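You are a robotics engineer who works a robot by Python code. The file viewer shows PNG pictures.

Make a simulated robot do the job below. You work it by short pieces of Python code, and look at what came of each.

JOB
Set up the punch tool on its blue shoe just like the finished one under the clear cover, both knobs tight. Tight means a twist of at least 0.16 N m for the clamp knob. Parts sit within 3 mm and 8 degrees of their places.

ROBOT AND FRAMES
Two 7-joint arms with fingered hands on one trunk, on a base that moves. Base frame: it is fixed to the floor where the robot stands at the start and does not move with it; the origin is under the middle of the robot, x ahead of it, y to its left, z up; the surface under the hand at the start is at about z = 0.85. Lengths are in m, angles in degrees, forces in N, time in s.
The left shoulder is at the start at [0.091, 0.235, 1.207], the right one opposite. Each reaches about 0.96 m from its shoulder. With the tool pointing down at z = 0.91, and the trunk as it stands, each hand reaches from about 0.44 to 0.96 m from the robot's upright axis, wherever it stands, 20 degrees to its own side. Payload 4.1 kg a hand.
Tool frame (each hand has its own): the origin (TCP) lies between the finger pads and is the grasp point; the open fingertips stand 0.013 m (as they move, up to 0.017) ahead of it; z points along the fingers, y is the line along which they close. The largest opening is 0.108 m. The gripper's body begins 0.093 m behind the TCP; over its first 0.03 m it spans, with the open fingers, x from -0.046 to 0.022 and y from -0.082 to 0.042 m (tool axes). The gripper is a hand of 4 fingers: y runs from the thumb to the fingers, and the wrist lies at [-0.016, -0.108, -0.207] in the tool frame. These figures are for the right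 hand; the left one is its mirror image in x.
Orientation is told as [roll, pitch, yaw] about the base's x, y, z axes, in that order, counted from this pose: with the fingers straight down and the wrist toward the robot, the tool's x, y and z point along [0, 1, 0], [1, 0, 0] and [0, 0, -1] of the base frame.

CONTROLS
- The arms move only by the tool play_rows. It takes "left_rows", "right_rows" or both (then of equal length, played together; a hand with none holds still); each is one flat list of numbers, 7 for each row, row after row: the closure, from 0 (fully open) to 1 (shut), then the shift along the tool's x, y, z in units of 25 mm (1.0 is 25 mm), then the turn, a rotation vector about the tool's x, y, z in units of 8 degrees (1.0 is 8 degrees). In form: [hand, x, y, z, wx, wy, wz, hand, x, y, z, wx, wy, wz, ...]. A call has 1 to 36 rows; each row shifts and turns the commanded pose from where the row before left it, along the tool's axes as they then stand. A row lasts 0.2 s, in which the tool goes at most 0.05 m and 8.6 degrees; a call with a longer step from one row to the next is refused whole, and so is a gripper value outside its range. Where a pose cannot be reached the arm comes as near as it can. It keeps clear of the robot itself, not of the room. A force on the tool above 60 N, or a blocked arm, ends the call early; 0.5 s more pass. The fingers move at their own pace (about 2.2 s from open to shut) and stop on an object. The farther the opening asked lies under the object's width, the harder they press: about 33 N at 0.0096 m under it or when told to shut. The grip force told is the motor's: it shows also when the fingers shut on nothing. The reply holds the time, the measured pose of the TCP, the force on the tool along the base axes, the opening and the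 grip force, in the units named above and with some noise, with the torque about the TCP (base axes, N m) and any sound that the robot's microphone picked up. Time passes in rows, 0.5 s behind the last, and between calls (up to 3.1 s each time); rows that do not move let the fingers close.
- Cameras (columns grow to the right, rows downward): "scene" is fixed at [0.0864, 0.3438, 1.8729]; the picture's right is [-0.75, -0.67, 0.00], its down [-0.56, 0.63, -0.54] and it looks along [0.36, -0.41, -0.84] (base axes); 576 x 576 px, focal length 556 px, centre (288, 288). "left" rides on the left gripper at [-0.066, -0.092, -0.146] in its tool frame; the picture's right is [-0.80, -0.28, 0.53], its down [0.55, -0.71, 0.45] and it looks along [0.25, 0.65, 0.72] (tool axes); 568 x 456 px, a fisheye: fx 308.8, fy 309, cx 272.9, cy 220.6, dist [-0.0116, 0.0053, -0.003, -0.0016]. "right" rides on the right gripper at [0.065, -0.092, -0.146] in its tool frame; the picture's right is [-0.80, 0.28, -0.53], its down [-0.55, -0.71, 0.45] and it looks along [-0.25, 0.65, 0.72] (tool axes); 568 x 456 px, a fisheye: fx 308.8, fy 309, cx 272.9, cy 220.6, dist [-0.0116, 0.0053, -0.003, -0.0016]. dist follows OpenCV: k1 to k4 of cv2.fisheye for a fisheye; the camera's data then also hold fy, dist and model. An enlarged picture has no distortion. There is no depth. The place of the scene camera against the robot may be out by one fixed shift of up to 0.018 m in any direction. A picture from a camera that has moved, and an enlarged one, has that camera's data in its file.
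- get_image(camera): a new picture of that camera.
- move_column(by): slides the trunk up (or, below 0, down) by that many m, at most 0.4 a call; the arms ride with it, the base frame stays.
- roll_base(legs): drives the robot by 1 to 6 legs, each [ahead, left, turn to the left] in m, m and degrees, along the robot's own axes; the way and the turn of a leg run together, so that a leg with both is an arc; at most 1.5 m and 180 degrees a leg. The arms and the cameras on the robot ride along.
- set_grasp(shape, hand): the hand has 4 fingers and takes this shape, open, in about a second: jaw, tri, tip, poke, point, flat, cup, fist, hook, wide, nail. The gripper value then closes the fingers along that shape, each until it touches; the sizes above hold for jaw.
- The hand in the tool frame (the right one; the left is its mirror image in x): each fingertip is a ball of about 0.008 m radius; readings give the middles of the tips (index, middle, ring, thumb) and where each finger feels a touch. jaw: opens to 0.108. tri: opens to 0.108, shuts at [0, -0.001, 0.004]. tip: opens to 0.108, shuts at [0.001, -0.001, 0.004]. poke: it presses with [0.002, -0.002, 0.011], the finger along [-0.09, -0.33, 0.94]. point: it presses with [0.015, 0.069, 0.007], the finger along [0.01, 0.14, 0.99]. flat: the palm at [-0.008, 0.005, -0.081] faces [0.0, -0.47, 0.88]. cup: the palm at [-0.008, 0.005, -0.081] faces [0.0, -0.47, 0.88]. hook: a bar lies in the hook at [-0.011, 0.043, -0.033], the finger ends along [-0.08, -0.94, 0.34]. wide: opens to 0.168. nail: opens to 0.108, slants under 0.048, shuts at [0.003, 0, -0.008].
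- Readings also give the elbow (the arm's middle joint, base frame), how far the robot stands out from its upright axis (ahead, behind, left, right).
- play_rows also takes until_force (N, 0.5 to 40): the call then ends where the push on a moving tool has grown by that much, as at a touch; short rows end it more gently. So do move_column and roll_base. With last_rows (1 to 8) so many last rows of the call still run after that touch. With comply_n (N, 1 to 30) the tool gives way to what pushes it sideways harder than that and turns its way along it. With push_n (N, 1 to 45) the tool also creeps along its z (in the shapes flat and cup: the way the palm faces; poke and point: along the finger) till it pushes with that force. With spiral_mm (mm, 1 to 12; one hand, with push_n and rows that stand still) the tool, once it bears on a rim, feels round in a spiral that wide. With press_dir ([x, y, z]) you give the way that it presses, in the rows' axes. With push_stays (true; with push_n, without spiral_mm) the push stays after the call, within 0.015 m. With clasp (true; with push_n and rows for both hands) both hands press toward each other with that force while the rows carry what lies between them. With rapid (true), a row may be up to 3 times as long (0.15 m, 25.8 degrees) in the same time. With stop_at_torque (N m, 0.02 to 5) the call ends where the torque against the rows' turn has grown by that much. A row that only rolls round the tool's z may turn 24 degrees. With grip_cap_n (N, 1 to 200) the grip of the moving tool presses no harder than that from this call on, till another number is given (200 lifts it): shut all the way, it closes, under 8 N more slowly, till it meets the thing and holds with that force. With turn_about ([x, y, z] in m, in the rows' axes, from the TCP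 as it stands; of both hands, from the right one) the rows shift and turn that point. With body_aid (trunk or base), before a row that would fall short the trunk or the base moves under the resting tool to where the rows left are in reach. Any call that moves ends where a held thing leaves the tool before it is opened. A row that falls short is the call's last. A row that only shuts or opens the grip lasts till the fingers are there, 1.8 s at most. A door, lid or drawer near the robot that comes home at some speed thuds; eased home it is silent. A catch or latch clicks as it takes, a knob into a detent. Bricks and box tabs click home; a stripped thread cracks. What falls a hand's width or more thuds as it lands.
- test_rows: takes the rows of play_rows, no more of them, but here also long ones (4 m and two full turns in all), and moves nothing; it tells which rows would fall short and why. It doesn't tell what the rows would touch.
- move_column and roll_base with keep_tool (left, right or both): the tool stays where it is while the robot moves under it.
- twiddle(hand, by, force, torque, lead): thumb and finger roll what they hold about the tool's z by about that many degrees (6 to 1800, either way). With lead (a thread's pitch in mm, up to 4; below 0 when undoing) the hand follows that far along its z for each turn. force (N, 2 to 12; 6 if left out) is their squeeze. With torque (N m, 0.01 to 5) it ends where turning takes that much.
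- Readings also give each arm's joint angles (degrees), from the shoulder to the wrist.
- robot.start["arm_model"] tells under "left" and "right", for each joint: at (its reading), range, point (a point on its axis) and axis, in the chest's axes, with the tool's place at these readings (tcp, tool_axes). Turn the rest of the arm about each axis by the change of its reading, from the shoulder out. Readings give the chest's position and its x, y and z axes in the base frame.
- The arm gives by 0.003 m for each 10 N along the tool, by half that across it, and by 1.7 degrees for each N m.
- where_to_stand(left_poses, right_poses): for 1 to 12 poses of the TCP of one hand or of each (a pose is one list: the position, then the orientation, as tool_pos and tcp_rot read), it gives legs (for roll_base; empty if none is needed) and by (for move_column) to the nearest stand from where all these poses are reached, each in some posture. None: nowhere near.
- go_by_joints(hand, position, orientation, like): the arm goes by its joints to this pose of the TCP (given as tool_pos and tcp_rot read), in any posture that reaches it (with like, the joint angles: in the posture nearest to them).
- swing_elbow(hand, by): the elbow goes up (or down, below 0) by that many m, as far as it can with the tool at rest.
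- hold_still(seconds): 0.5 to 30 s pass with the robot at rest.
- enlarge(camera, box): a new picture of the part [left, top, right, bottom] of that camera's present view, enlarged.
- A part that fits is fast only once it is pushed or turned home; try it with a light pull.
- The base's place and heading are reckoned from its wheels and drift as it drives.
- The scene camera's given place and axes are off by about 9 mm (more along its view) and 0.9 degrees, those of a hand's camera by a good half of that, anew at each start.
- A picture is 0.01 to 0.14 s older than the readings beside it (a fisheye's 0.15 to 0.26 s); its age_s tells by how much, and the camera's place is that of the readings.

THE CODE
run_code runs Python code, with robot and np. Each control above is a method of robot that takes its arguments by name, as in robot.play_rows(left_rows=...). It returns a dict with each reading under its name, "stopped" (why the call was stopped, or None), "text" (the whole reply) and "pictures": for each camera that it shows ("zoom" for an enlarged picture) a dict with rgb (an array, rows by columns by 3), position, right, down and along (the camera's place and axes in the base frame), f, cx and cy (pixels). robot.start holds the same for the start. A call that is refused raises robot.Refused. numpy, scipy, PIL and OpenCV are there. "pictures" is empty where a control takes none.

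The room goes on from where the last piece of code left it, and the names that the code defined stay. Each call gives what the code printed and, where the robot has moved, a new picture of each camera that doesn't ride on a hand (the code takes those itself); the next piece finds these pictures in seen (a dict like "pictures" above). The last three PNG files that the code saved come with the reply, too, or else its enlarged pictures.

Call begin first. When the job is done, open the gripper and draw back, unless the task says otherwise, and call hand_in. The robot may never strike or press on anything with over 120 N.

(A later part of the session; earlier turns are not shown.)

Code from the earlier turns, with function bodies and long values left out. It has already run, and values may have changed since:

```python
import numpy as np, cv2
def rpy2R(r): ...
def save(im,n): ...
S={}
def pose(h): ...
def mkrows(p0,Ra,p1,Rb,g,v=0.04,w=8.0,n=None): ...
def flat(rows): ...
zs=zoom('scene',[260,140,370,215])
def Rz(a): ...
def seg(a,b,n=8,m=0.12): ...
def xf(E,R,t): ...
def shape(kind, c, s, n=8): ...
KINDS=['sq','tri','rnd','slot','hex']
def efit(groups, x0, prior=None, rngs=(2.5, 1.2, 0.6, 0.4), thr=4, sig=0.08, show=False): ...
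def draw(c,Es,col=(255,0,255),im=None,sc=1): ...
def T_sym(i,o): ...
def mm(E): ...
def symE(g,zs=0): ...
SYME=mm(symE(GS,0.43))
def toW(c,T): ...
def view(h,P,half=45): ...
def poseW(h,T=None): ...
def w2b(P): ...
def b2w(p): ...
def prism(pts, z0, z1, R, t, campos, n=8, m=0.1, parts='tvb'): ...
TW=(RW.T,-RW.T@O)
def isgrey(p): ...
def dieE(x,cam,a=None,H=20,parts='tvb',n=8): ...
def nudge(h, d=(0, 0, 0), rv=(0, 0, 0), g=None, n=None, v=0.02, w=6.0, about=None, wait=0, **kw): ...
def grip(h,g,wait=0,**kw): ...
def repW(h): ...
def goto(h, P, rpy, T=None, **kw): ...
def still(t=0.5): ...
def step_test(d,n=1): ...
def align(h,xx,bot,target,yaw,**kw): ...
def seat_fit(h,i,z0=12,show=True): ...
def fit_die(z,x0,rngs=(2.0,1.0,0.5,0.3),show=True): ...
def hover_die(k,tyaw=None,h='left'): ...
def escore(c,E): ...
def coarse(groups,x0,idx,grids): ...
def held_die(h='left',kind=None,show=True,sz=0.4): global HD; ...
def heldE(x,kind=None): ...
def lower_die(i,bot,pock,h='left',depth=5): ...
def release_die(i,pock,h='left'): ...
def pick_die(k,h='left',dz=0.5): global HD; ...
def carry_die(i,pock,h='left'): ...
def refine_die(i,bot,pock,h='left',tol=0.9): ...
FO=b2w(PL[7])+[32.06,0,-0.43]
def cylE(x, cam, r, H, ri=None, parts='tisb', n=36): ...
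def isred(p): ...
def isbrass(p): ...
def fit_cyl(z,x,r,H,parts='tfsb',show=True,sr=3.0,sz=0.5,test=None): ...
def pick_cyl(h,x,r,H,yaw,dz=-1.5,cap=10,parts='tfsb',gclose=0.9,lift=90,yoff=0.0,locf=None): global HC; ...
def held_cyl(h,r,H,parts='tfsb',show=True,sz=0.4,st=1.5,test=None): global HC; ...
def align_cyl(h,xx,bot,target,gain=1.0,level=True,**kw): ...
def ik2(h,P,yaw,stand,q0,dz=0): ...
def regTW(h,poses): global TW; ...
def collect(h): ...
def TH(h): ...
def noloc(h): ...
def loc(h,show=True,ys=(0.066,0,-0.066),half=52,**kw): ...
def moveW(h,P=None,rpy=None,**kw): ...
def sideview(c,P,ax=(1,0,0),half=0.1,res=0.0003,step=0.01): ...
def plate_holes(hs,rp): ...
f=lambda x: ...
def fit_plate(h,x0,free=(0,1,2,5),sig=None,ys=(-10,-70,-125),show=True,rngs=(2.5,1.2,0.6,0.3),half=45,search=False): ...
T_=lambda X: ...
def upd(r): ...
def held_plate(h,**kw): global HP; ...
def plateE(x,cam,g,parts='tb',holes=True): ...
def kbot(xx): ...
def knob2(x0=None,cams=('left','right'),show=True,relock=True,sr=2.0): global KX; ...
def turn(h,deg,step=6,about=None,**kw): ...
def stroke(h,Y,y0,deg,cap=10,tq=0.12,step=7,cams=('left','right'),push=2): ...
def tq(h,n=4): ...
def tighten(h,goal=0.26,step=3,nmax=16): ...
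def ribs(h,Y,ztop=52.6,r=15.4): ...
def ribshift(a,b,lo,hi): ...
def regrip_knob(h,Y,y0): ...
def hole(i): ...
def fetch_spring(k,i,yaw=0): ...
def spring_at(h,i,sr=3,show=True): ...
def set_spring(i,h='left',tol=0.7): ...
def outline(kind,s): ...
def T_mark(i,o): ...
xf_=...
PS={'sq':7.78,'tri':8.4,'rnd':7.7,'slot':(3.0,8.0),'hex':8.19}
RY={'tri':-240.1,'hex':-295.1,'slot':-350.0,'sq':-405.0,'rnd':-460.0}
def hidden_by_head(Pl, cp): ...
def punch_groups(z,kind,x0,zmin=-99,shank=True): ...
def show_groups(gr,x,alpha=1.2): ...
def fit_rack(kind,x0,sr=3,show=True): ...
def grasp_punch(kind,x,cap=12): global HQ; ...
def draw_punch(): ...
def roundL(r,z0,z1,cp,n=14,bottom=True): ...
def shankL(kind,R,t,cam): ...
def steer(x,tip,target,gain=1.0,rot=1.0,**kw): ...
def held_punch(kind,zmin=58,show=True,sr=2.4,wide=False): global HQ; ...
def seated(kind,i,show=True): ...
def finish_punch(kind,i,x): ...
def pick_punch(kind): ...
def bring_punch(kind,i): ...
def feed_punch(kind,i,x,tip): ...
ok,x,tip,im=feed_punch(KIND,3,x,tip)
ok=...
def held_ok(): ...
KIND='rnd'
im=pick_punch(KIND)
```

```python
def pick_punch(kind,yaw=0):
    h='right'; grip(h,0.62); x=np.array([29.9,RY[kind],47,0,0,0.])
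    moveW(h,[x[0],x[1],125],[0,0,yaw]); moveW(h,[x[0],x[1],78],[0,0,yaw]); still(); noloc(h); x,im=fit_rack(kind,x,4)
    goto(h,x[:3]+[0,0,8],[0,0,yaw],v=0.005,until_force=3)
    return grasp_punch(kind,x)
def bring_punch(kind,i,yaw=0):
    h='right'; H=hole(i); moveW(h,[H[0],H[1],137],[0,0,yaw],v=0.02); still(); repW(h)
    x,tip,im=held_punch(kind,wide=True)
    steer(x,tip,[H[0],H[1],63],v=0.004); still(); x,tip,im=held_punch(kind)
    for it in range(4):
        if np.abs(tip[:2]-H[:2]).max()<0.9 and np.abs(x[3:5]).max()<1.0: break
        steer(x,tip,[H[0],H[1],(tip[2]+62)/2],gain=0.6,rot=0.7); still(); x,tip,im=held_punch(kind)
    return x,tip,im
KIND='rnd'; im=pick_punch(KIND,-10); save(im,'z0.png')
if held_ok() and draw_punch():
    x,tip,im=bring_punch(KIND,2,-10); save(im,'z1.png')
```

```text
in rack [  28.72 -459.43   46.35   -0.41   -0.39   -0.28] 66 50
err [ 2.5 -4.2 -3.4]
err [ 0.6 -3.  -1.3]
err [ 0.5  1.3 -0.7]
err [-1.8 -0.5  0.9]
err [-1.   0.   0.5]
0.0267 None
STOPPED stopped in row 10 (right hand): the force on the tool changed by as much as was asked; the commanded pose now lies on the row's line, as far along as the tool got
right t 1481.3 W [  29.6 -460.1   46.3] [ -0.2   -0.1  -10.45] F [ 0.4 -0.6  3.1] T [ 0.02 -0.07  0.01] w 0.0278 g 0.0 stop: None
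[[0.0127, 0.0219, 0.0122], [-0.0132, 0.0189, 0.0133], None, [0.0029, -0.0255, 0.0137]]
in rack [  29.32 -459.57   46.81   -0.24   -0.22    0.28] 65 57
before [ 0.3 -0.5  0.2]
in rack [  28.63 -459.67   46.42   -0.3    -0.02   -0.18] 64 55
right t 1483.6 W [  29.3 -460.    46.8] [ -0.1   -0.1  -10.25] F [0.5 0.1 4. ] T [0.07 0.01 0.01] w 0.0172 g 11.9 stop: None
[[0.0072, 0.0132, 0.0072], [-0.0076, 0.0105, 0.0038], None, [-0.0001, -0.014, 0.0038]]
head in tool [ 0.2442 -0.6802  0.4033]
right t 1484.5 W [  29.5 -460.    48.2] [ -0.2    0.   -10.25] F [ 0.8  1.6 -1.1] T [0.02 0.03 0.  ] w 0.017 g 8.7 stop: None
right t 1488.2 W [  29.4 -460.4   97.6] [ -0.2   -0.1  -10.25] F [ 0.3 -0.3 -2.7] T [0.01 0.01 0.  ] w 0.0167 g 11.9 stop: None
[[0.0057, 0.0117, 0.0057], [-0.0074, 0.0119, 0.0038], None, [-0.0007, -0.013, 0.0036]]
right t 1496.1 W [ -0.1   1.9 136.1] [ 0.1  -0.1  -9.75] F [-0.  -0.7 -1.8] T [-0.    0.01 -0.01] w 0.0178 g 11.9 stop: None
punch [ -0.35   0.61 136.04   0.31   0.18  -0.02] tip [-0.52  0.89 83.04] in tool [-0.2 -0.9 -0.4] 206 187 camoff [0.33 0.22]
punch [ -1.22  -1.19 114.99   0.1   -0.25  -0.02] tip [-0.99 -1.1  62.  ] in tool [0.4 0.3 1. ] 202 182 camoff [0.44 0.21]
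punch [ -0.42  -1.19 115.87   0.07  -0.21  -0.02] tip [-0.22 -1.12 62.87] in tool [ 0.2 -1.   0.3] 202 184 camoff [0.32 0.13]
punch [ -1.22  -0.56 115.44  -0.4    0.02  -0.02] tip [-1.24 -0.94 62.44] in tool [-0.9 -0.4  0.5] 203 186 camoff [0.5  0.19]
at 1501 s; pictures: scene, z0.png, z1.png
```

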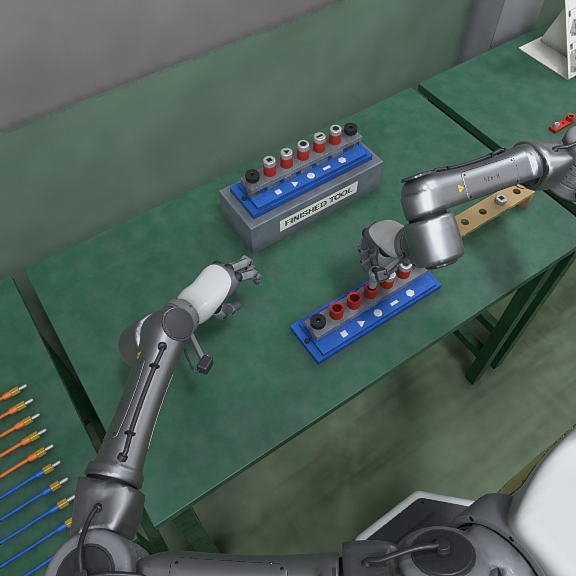

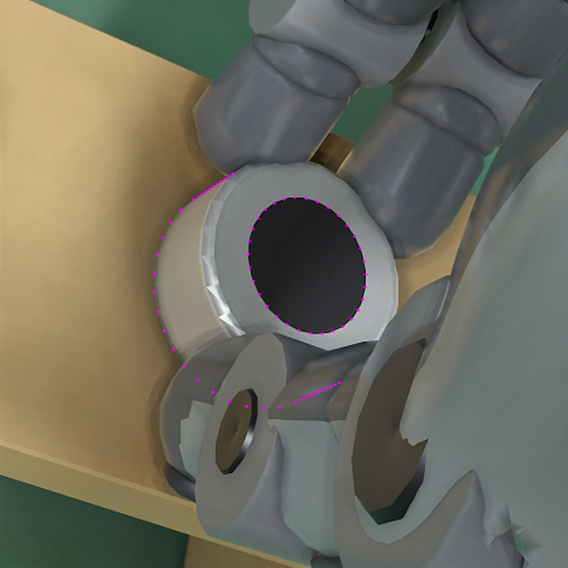

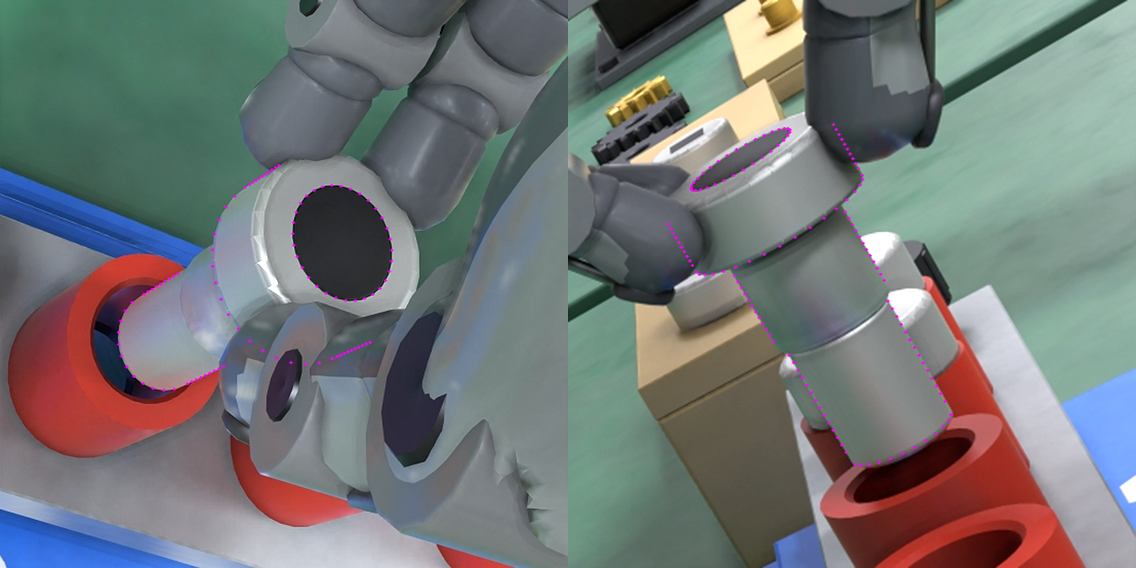

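```python
ok,x,tip,im=feed_punch(KIND,2,x,tip); save(im,'z0.png'); print(ok)
if ok: ok,im=finish_punch(KIND,2,x); save(im,'z1.png'); print(ok)
```

```text
right t 1503.9 W [ -2.1   0.8 104.3] [-0.08 -0.02 -9.88] F [-0.2 -1.  -0.9] T [ 0.02 -0.03  0.01] w 0.0177 g 11.5 stop: None
punch [ -1.78   0.12 103.16   0.21   0.29  -0.02] tip [-2.05  0.31 50.16] in tool [-1.3  0.7  0.6] 159 149 camoff [0.21 0.12]
right t 1506.3 W [-0.4 -0.  90.4] [-0.29 -0.41 -9.63] F [-0.6 -0.  -0.7] T [ 0.03 -0.    0.02] w 0.0185 g 12.1 stop: None
punch [-0.66  0.66 90.38 -0.2   0.02 -0.02] tip [-0.68  0.48 37.38] in tool [ 0.5  0.7 -0.4] 133 122 camoff [0.43 0.22]
punch [-0.18 -0.39 89.   -1.47  0.75 -0.02] tip [-0.88 -1.74 36.02] in tool [0.1 0.1 3. ] 135 128 camoff [0.25 0.16]
punch [ 0.01 -1.04 88.95 -0.28  0.89 -0.02] tip [-0.82 -1.3  35.96] in tool [-2.  -0.2  0.6] 131 125 camoff [0.26 0.17]
punch [-0.38 -0.55 88.64  0.04 -0.03 -0.02] tip [-0.35 -0.51 35.64] in tool [ 0.1 -0.3  1.1] 133 124 camoff [0.35 0.13]
right t 1512.9 W [-0.3  1.3 79.9] [ 0.89 -0.93 -9.77] F [ 0.4  0.1 -1.1] T [-0.05  0.02  0.  ] w 0.0171 g 11.9 stop: None
punch [-0.09 -0.47 78.59 -0.06  0.11 -0.02] tip [-0.19 -0.52 25.59] in tool [-2.9  0.   1.5] 117 111 camoff [0.22 0.17]
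True
STOPPED stopped in row 11 (right hand): the force on the tool changed by as much as was asked; the commanded pose now lies on the row's line, as far along as the tool got
right t 1516.2 W [ 1.7  0.9 69.9] [ 0.98 -0.92 -9.76] F [-0.4 -0.3  0.3] T [-0.05  0.01  0.  ] w 0.0172 g 12.1 stop: None
punch [ 0.58  0.14 69.49 -0.4   0.73 -0.02] tip [-0.1  -0.23 16.49] in tool [ 0.4 -1.1  0. ] 106 99 camoff [0.17 0.12]
seated rnd off [0.56 0.22] top 69.67 angles [-0.17 -0.12 -3.45] 137 129
True
at 1522 s; pictures: scene, z0.png, z1.png
```

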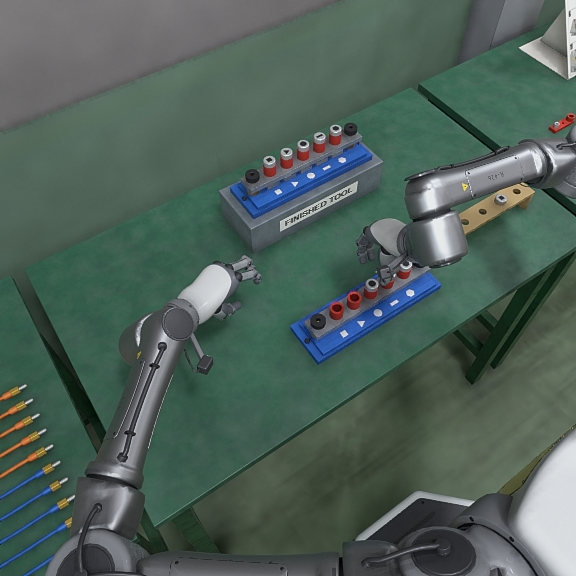

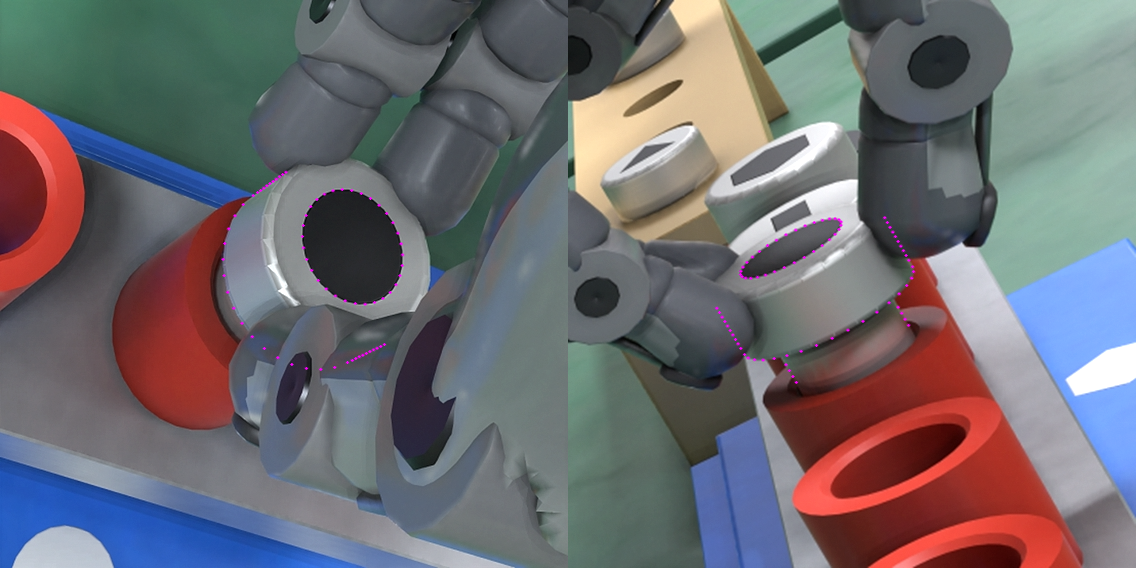

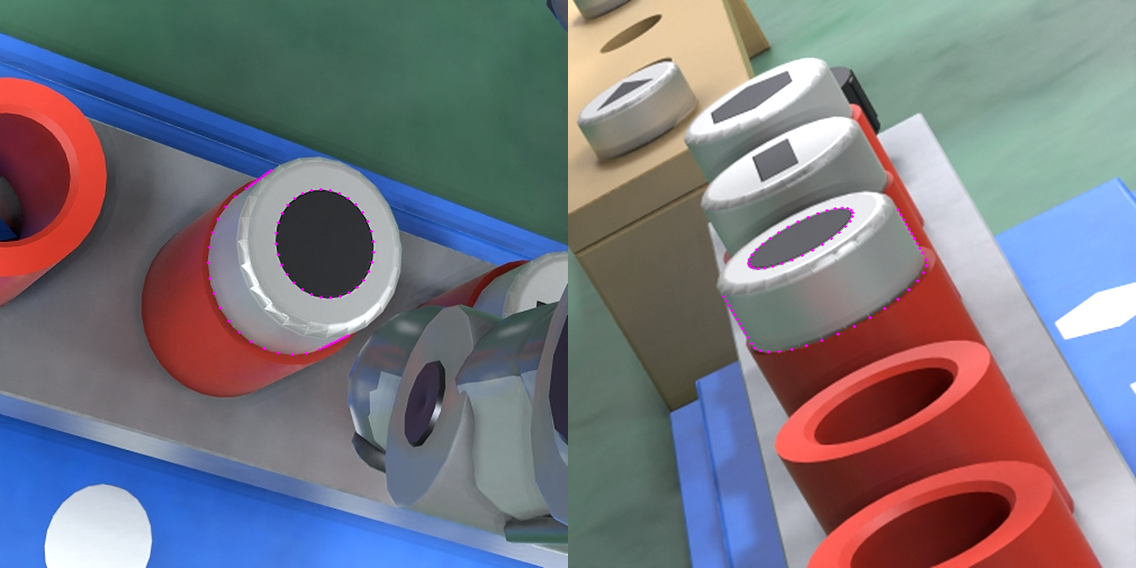

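```python
KIND='tri'; im=pick_punch(KIND,0); save(im,'z0.png')
if held_ok() and draw_punch():
    x,tip,im=bring_punch(KIND,1,0); save(im,'z1.png')
print(S['right_joint angles'])
```

```text
in rack [  29.3  -241.23   45.7    -0.1    -0.28   -0.11] 58 40
err [-3.  -1.3 -1.3]
err [-3.6 -0.  -0.6]
err [ 1.8 -0.6  0.3]
err [-1.9  3.2 -1.4]
err [ 1.8 -0.5 -0.3]
0.0285 None
STOPPED stopped in row 9 (right hand): the force on the tool changed by as much as was asked; the commanded pose now lies on the row's line, as far along as the tool got
right t 1537.2 W [  30.4 -240.7   46.4] [-0.3   0.2   0.15] F [-0.2 -0.1  1.8] T [ 0.03 -0.03 -0.02] w 0.029 g 0.0 stop: None
[[0.0131, 0.022, 0.0133], None, None, None]
in rack [  29.3  -239.33   47.38   -0.13   -0.04   -0.14] 53 49
before [ 1.3 -1.1 -0.5]
in rack [  30.31 -239.25   46.57   -0.5     0.03   -1.59] 53 49
right t 1540.1 W [  30.3 -240.4   46.9] [-0.2   0.1   0.15] F [1.1 0.1 2.8] T [ 0.06 -0.12 -0.02] w 0.0174 g 11.5 stop: None
[[0.0066, 0.0135, 0.0078], [-0.0059, 0.0102, 0.0047], None, [-0.0001, -0.0125, 0.0023]]
head in tool [ 1.1401 -0.0066  0.3533]
right t 1541.2 W [  29.6 -240.6   49.6] [-0.3   0.3   0.15] F [ 0.6 -0.9 -1.3] T [-0.01 -0.02  0.  ] w 0.0172 g 11.9 stop: None
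right t 1544.9 W [  30.2 -240.6   98. ] [-0.3   0.3   0.15] F [-0.7 -0.2 -0.6] T [0.01 0.02 0.01] w 0.0168 g 12.1 stop: None
[[0.0076, 0.0113, 0.0045], [-0.006, 0.0103, 0.0044], None, [-0.0001, -0.0129, 0.0023]]
right t 1550.9 W [ -0.3  43.8 137.7] [ 0.   -0.3  -0.05] F [-0.   0.1 -1.7] T [ 0.02 -0.01  0.01] w 0.0169 g 11.5 stop: None
punch [ -0.77  45.93 136.12  -0.45   0.21  -1.83] tip [-0.97 45.52 83.13] in tool [ 2.  -0.1  2.7] 181 155 camoff [0.51 0.37]
punch [ -0.27  43.9  117.58  -0.05   0.49  -0.43] tip [-0.72 43.85 64.58] in tool [ 3.  -0.9  1.5] 178 156 camoff [0.48 0.34]
[78.2, 44.3, -61.3, 114.8, -126.1, 93.0, -99.2]
at 1553 s; pictures: scene, z0.png, z1.png
```

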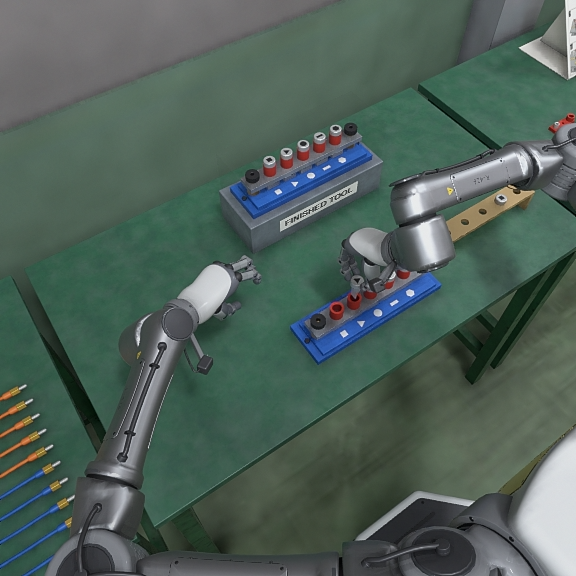

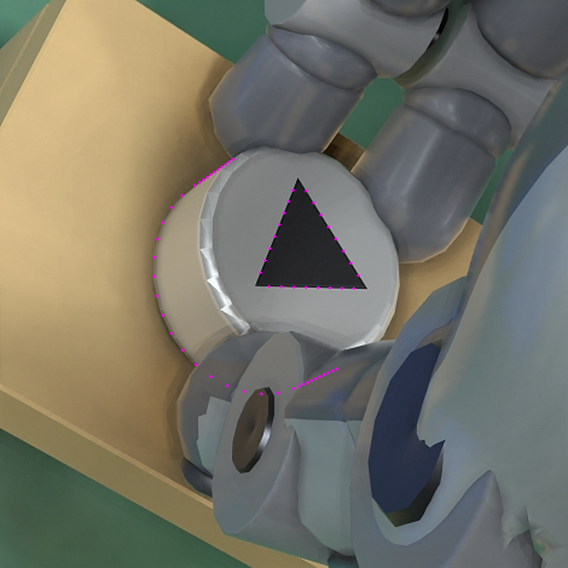

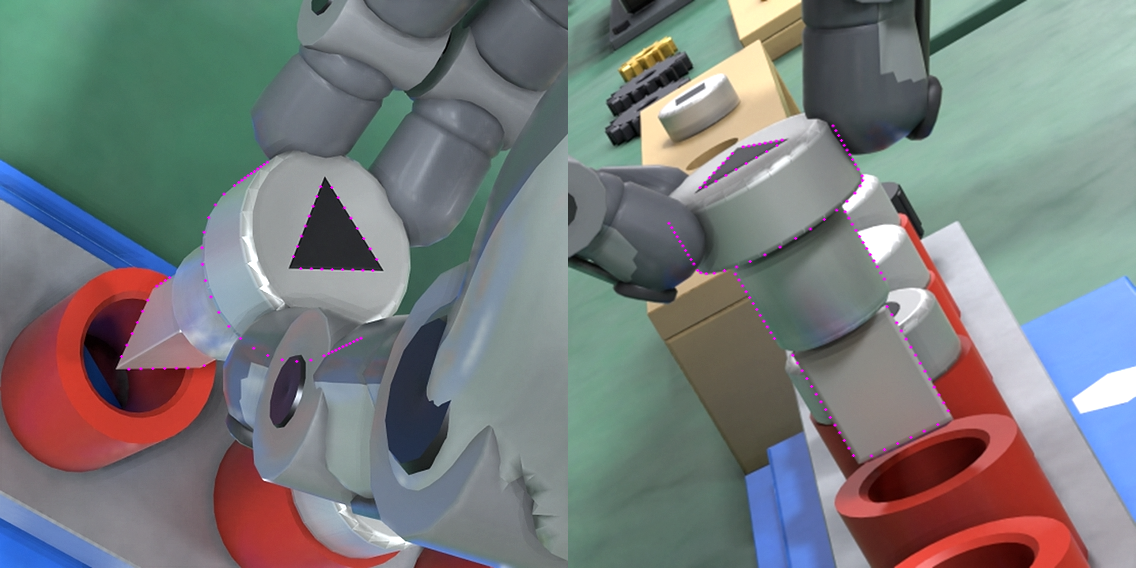

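```python
ok,x,tip,im=feed_punch(KIND,1,x,tip); save(im,'z0.png'); print(ok)
if ok: ok,im=finish_punch(KIND,1,x); save(im,'z1.png'); print(ok)
```

```text
right t 1555.9 W [  1.3  40.7 103.6] [ 0.49 -0.63  1.86] F [ 0.2 -0.7  0. ] T [0.01 0.   0.  ] w 0.0176 g 12.2 stop: None
punch [  0.18  43.66 102.13   0.15   0.21   0.04] tip [-0.01 43.79 49.13] in tool [ 2.1 -0.7 -0.1] 141 125 camoff [0.44 0.31]
right t 1558.3 W [-0.  42.4 89.4] [ 0.07 -1.04  2.02] F [ 1.2 -0.2 -1.1] T [-0.02 -0.   -0.01] w 0.0171 g 12.2 stop: None
punch [ 0.87 43.88 89.02 -0.83 -0.3  -0.01] tip [ 1.15 43.11 36.02] in tool [1.2 0.3 1.8] 130 106 camoff [0.39 0.32]
punch [-0.07 43.9  88.9  -0.3   0.39 -0.13] tip [-0.44 43.62 35.91] in tool [ 1.4 -0.1  2.4] 132 100 camoff [0.43 0.29]
right t 1562.5 W [ 0.4 42.2 80.7] [ 0.99 -0.74  1.91] F [ 0.1  0.4 -0.8] T [-0.01  0.02 -0.02] w 0.0172 g 11.8 stop: None
punch [-0.43 43.78 79.91 -0.12  0.18 -0.1 ] tip [-0.6  43.67 26.91] in tool [ 2.  -1.9  0.6] 112 104 camoff [0.29 0.23]
True
STOPPED stopped in row 13 (right hand): the force on the tool changed by as much as was asked; the commanded pose now lies on the row's line, as far along as the tool got
right t 1566.4 W [ 2.1 41.9 71.6] [ 0.89 -0.83  2.01] F [0.8 0.2 0.8] T [-0.05 -0.04  0.04] w 0.0178 g 11.6 stop: None
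punch [-0.64 44.   69.45 -0.08  0.21 -0.07] tip [-0.84 43.93 16.45] in tool [ 3.8 -1.5 -0. ] 109 96 camoff [0.34 0.17]
seated tri off [-0.09  0.19] top 69.71 angles [-0.14 -0.2   0.82] 124 105
True
at 1571 s; pictures: scene, z0.png, z1.png
```

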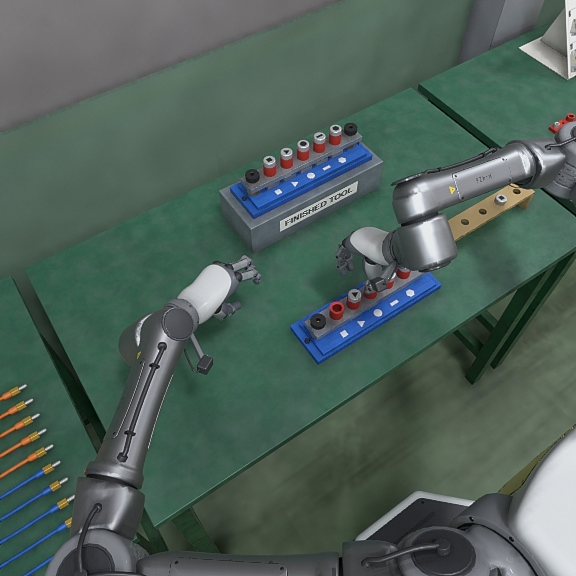

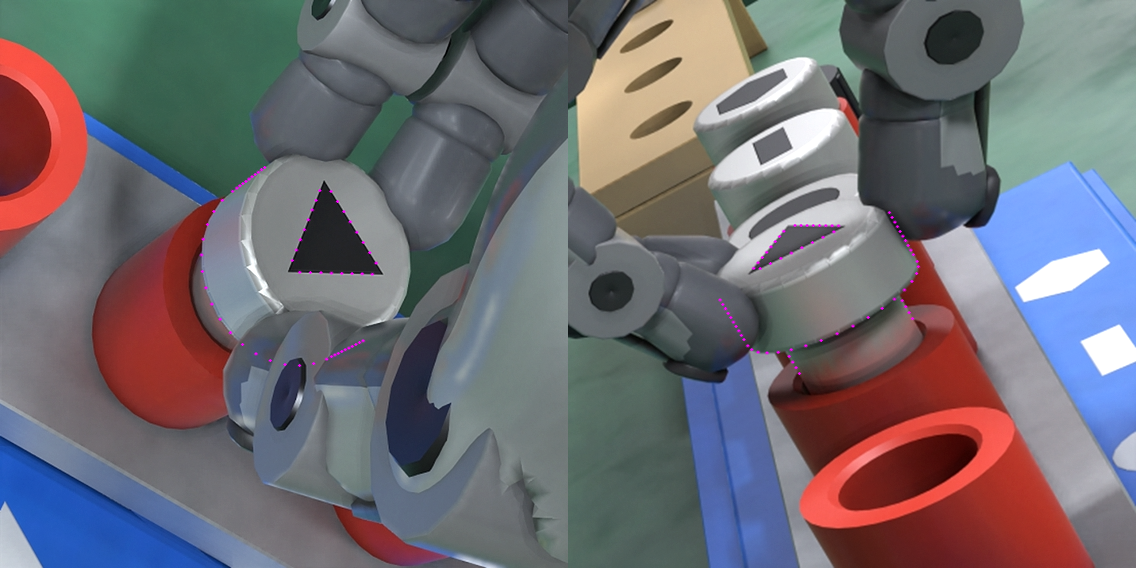

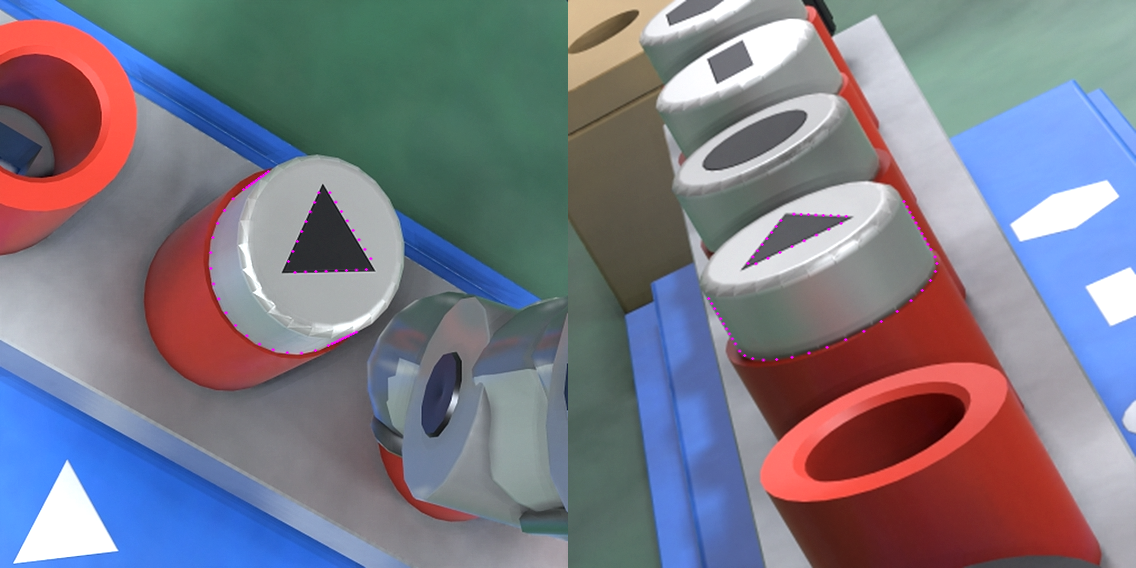

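```python
KIND='sq'; im=pick_punch(KIND,-6); save(im,'z0.png')
if held_ok() and draw_punch():
    x,tip,im=bring_punch(KIND,0,-6); save(im,'z1.png')
print(S['right_joint angles'])
```

```text
in rack [  29.46 -405.35   46.44   -0.24   -0.27   -0.15] 70 55
err [-3.  -1.  -5.3]
err [ 0.2 -0.3 -1.8]
0.026 None
STOPPED stopped in row 10 (right hand): the force on the tool changed by as much as was asked; the commanded pose now lies on the row's line, as far along as the tool got
right t 1585.1 W [  31.1 -405.2   45.4] [-0.3   0.3  -5.95] F [1.2 0.7 2. ] T [-0.03 -0.01  0.04] w 0.0283 g 5.7 stop: None
[[0.0133, 0.0213, 0.0132], [-0.0133, 0.0208, 0.0132], None, [0.0008, -0.0207, 0.0091]]
in rack [  31.43 -405.93   45.97   -0.31    0.12   -0.17] 65 59
before [-0.8  0.6 -0.8]
in rack [  30.37 -406.4    45.93   -0.16    0.1    -0.85] 58 52
right t 1587.4 W [  30.5 -404.9   45.6] [-0.3   0.3  -5.95] F [-1.1 -0.3  3.7] T [ 0.    0.04 -0.03] w 0.0163 g 12.1 stop: None
[[0.0064, 0.0109, 0.0046], [-0.0073, 0.0123, 0.0043], None, [0.0, -0.014, 0.0044]]
head in tool [-1.5092  0.0273 -0.2932]
right t 1588.3 W [  30.2 -402.9   50.4] [-0.3   0.3  -5.95] F [ 0.1  0.1 -0.8] T [ 0.01  0.01 -0.02] w 0.0164 g 11.1 stop: None
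right t 1592.0 W [  29.6 -402.5   97.3] [-0.3   0.2  -5.95] F [-0.5  0.9 -0.2] T [ 0.01  0.01 -0.01] w 0.0163 g 12.5 stop: None
[[0.0057, 0.0097, 0.0043], [-0.0073, 0.0117, 0.0044], None, [-0.001, -0.0112, 0.0034]]
right t 1600.8 W [  1.3  88.6 136.8] [ 0.1  -0.4  -6.05] F [-0.5  0.3 -1.2] T [-0.    0.01  0.  ] w 0.017 g 11.9 stop: None
punch [  2.26  87.55 135.75   0.72   0.28  -0.21] tip [ 2.   88.22 82.75] in tool [-1.2  1.3  1.2] 192 182 camoff [0.63 0.54]
punch [ -1.37  86.71 116.85  -0.02  -0.19  -0.08] tip [-1.19 86.69 63.85] in tool [-2.7 -0.   0.8] 192 179 camoff [0.57 0.5 ]
punch [  0.01  87.24 116.87  -0.09   0.4   -0.11] tip [-0.36 87.16 63.87] in tool [-1.  -1.6  0.8] 193 185 camoff [0.31 0.37]
[80.9, 34.5, -63.3, 109.2, -128.8, 100.8, -90.6]
at 1604 s; pictures: scene, z0.png, z1.png
```

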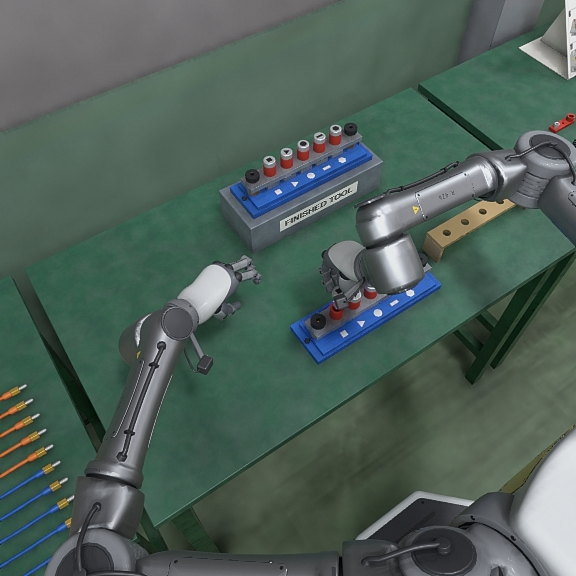

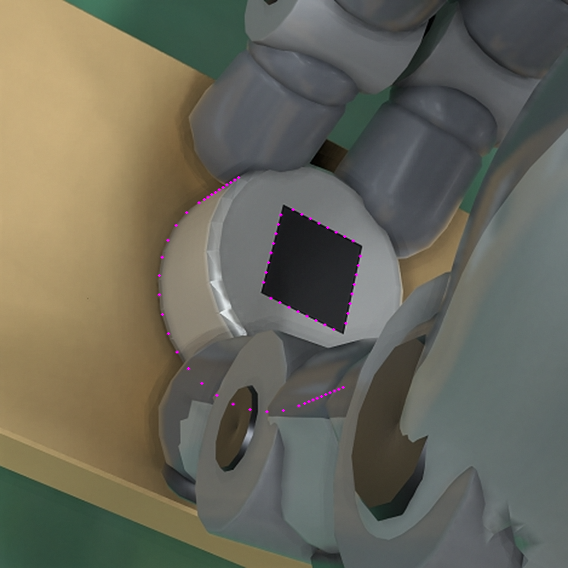

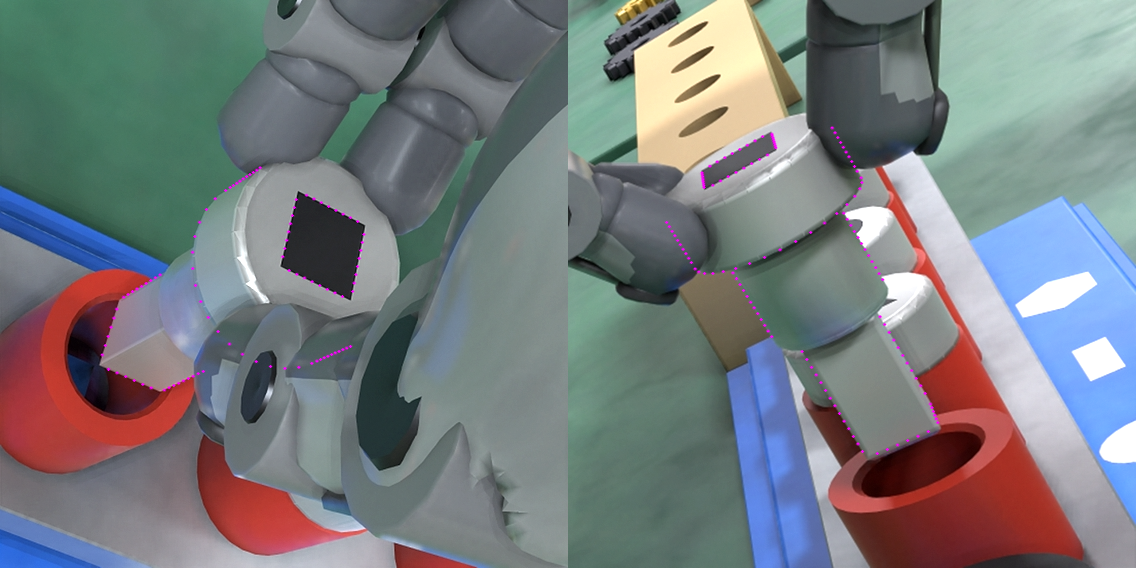

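```python
ok,x,tip,im=feed_punch(KIND,0,x,tip); save(im,'z0.png'); print(ok)
if ok: ok,im=finish_punch(KIND,0,x); save(im,'z1.png'); print(ok)
```

```text
right t 1606.5 W [  0.7  89.  101.9] [-0.82 -0.63 -5.74] F [ 0.1  0.  -0.7] T [-0.01 -0.03 -0.01] w 0.0177 g 12.1 stop: None
punch [ -1.35  87.41 102.65  -0.11   0.12  -0.04] tip [-1.46 87.31 49.65] in tool [-1.1  0.2  0.3] 154 142 camoff [0.38 0.3 ]
right t 1608.9 W [-0.  89.5 91.7] [-0.83 -0.63 -5.83] F [-0.2  0.  -0.9] T [0.01 0.   0.04] w 0.0177 g 12.4 stop: None
punch [-0.05 87.81 90.66 -0.39 -0.01 -0.11] tip [-0.04 87.46 37.66] in tool [-2.2  1.2 -0.3] 138 123 camoff [0.54 0.35]
right t 1612.3 W [-0.3 89.3 76.5] [-0.52 -0.61 -5.76] F [ 0.3 -0.5 -1.6] T [ 0.01 -0.02 -0.03] w 0.0177 g 11.8 stop: None
punch [-0.01 88.49 77.7  -0.76  0.17 -0.08] tip [-0.17 87.78 24.71] in tool [-0.6 -1.5 -0.8] 118 110 camoff [0.3  0.13]
True
STOPPED stopped in row 11 (right hand): the force on the tool changed by as much as was asked; the commanded pose now lies on the row's line, as far along as the tool got
right t 1615.8 W [-0.5 89.5 68.9] [-0.69 -0.64 -5.79] F [ 1.4  1.6 -0.2] T [-0.02 -0.04  0.01] w 0.0184 g 12.6 stop: None
punch [-0.83 87.95 69.44 -0.18 -0.36 -0.01] tip [-0.49 87.79 16.44] in tool [-2.5  1.1 -0.2] 112 106 camoff [0.38 0.27]
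seated sq off [0.13 0.24] top 69.79 angles [-0.49  0.7  -0.26] 136 109
True
at 1621 s; pictures: scene, z0.png, z1.png
```

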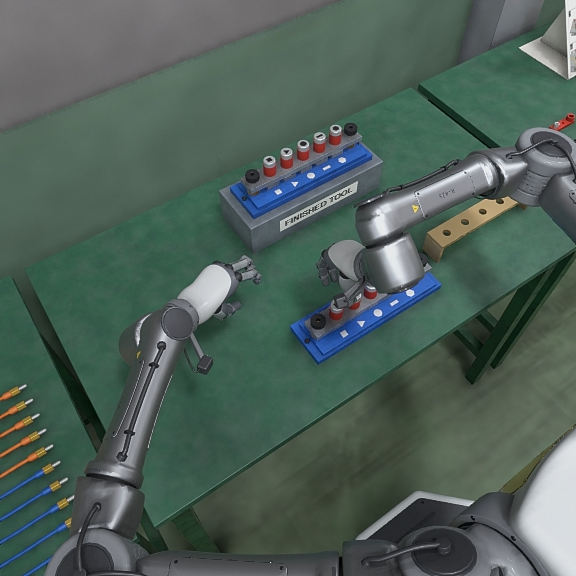

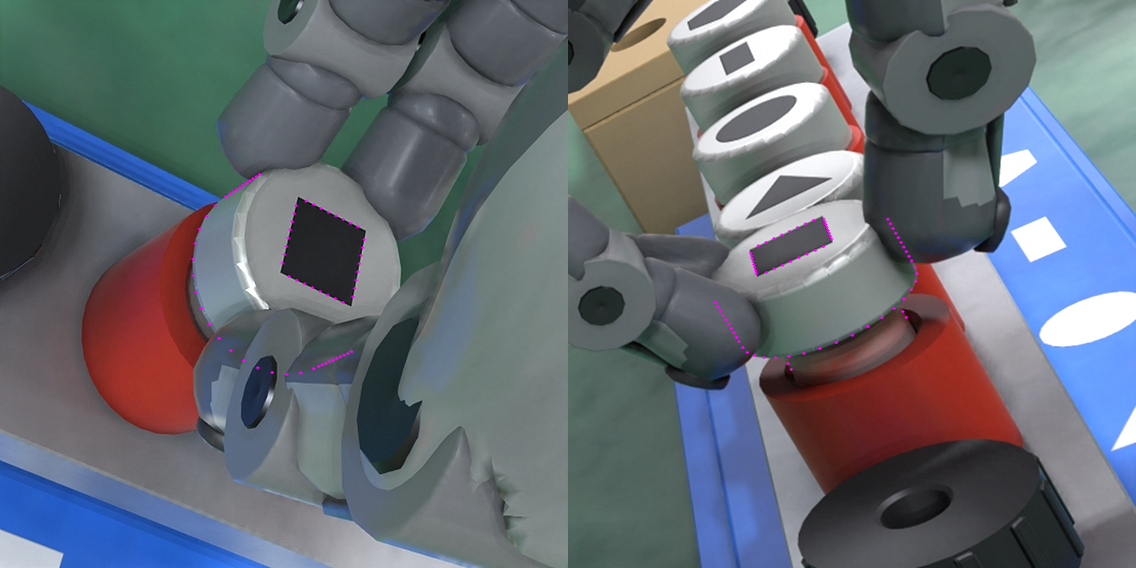

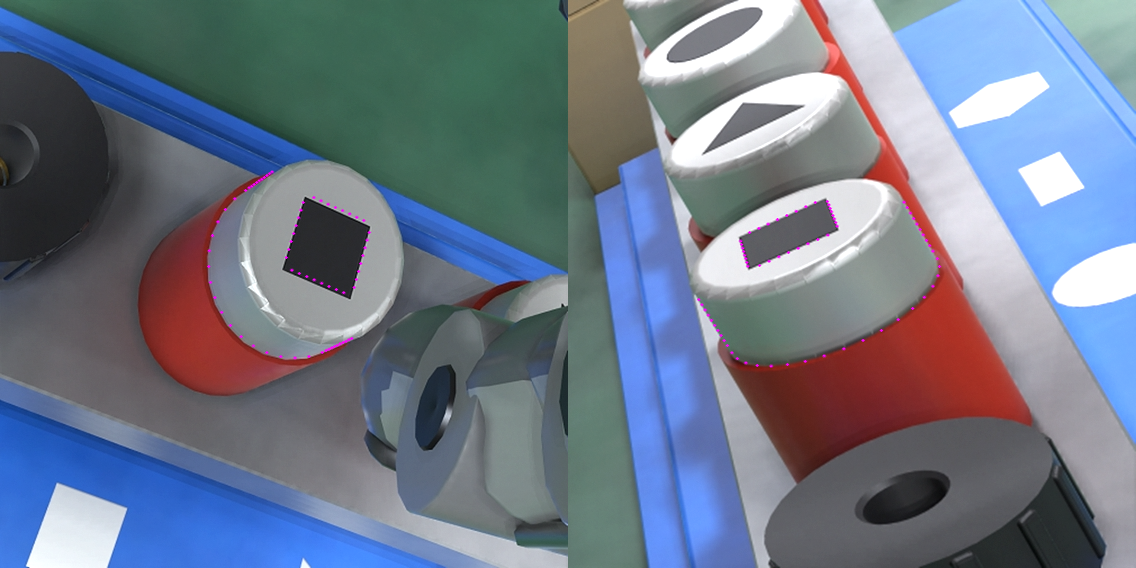

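```python
nudge('right',[0,0,60]); moveW('right',[20,-330,230],[0,0,-10])
moveW('left',[60,220,170],[0,-15,-40]); moveW('left',[-10,120,150],[0,-12,-12]); still(); loc('left')
def stackE(z,org):
    cp={'position':z['position']-org*1e-3}; E=[SYME]
    for i,k in enumerate(KINDS):
        Y=88-44*i; E+=[mm(shape(k,[0,Y,69.4],PS[k],5)),cylE([0,Y,57.2,0,0,0],cp,14,25,parts='fsb',n=24),mm(seg([-15,Y-15,10.6],[-15,Y+15,10.6],6))]
    for Y in(132,-132): E+=[cylE([0,Y,52.6,0,0,0],cp,15.1,12,parts='tfb',n=24),cylE([0,Y,20,0,0,0],cp,14,20,parts='b',n=24)]
    E+=[mm(seg([-22,-150,32.1],[-22,150,32.1],60,0)),mm(seg([-22,-150,20.1],[-22,150,20.1],60,0))]
    return xf(np.vstack(E),np.eye(3),org*1e-3)
mine=[view('left',np.array([0,y,35.]),62) for y in(90,-10,-100)]
save(np.hstack([draw(z,stackE(z,np.zeros(3))) for z in mine]),'z0.png')
moveW('left',[100,60,215],[0,-12,-12]); still(); noloc('left')
zs=[view('left',FO+[-25,y,0],40) for y in(66,0,-66)]
xf_,inf=efit([(z,lambda x:xf(SYME,Rz(x[3]),(FO+x[:3])*1e-3),T_sym) for z in zs],[0,0,0,0],prior=lambda x:x[:3]/2,rngs=(4,2,1,0.5,0.3),show=True)
fin=[view('left',FO+[0,y,35.],50) for y in(90,-10,-100)]
save(np.hstack([draw(z,stackE(z,FO+xf_[:3])) for z in fin]),'z1.png')
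```

```text
Traceback (most recent call last):
  File "code125", line 3, in <module>
    moveW('left',[60,220,170],[0,-15,-40]); moveW('left',[-10,120,150],[0,-12,-12]); still(); loc('left')
                                            ~~~~~^^^^^^^^^^^^^^^^^^^^^^^^^^^^^^^^^^
RuntimeError: left hand would fall short: row 1, 2, 3, 4 (row 1: joint 3, 5 at its end (1 is at the shoulder); short by 0.019 m and 5.0 degrees; another posture of the arm reaches the last pose; with body_aid the robot looks for a place from which the rows are in reach)
left fingertips at the last pose, as now bent (base frame): [[0.422, -0.126, 1.027], [0.43, -0.11, 1.028], [0.393, -0.072, 1.082], [0.373, -0.089, 1.016]]
at 1628 s; pictures: scene
```

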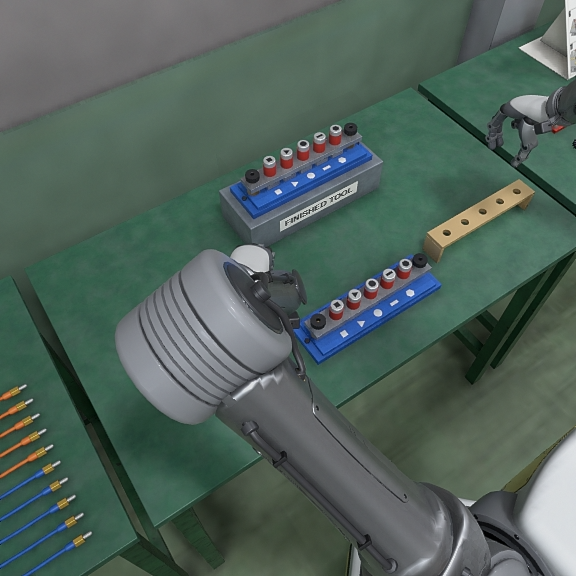

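```python
print(S['left_joint angles'])
h='right'; moveW(h,[0,-120,150],[0,-12,10]); still(); loc(h)
def stackE(z,org):
    cp={'position':z['position']-org*1e-3}; E=[SYME]
    for i,k in enumerate(KINDS):
        Y=88-44*i; E+=[mm(shape(k,[0,Y,69.4],PS[k],5)),cylE([0,Y,57.2,0,0,0],cp,14,25,parts='fsb',n=24),mm(seg([-15,Y-15,10.6],[-15,Y+15,10.6],6))]
    for Y in(132,-132): E+=[cylE([0,Y,52.6,0,0,0],cp,15.1,12,parts='tfb',n=24),cylE([0,Y,20,0,0,0],cp,14,20,parts='b',n=24)]
    E+=[mm(seg([-22,-150,32.1],[-22,150,32.1],60,0)),mm(seg([-22,-150,20.1],[-22,150,20.1],60,0))]
    return xf(np.vstack(E),np.eye(3),org*1e-3)
mine=[view(h,np.array([0,y,35.]),s_) for y,s_ in((95,52),(0,66),(-95,75))]
save(np.hstack([draw(z,stackE(z,np.zeros(3))) for z in mine if z]),'z0.png')
moveW(h,[110,-210,215],[0,-12,10]); still(); noloc(h)
zs=[view(h,FO+[-25,y,0],40) for y in(66,0,-66)]
xf_,inf=efit([(z,lambda x:xf(SYME,Rz(x[3]),(FO+x[:3])*1e-3),T_sym) for z in zs if z],[0,0,0,0],prior=lambda x:x[:3]/2,rngs=(4,2,1,0.5,0.3),show=True)
fin=[view(h,FO+[0,y,35.],s_) for y,s_ in((95,42),(0,48),(-95,52))]
save(np.hstack([draw(z,stackE(z,FO+xf_[:3])) for z in fin if z]),'z1.png')
```

```text
[136.0, 49.4, -146.4, 123.2, 160.4, 18.7, -24.3]
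loc right [ 0.48  0.74 -1.58  0.11  0.06 -0.12] n 321 321 med 0.023 sdz 0.07
[ 0.043  -1.8202  0.8007 -0.1395] {'n': 257, 'inl': 257, 'med': 0.012696741315681631, 'sd': array([0.052 , 0.0201, 0.0403, 0.0125])}
at 1633 s; pictures: scene, z0.png, z1.png
```

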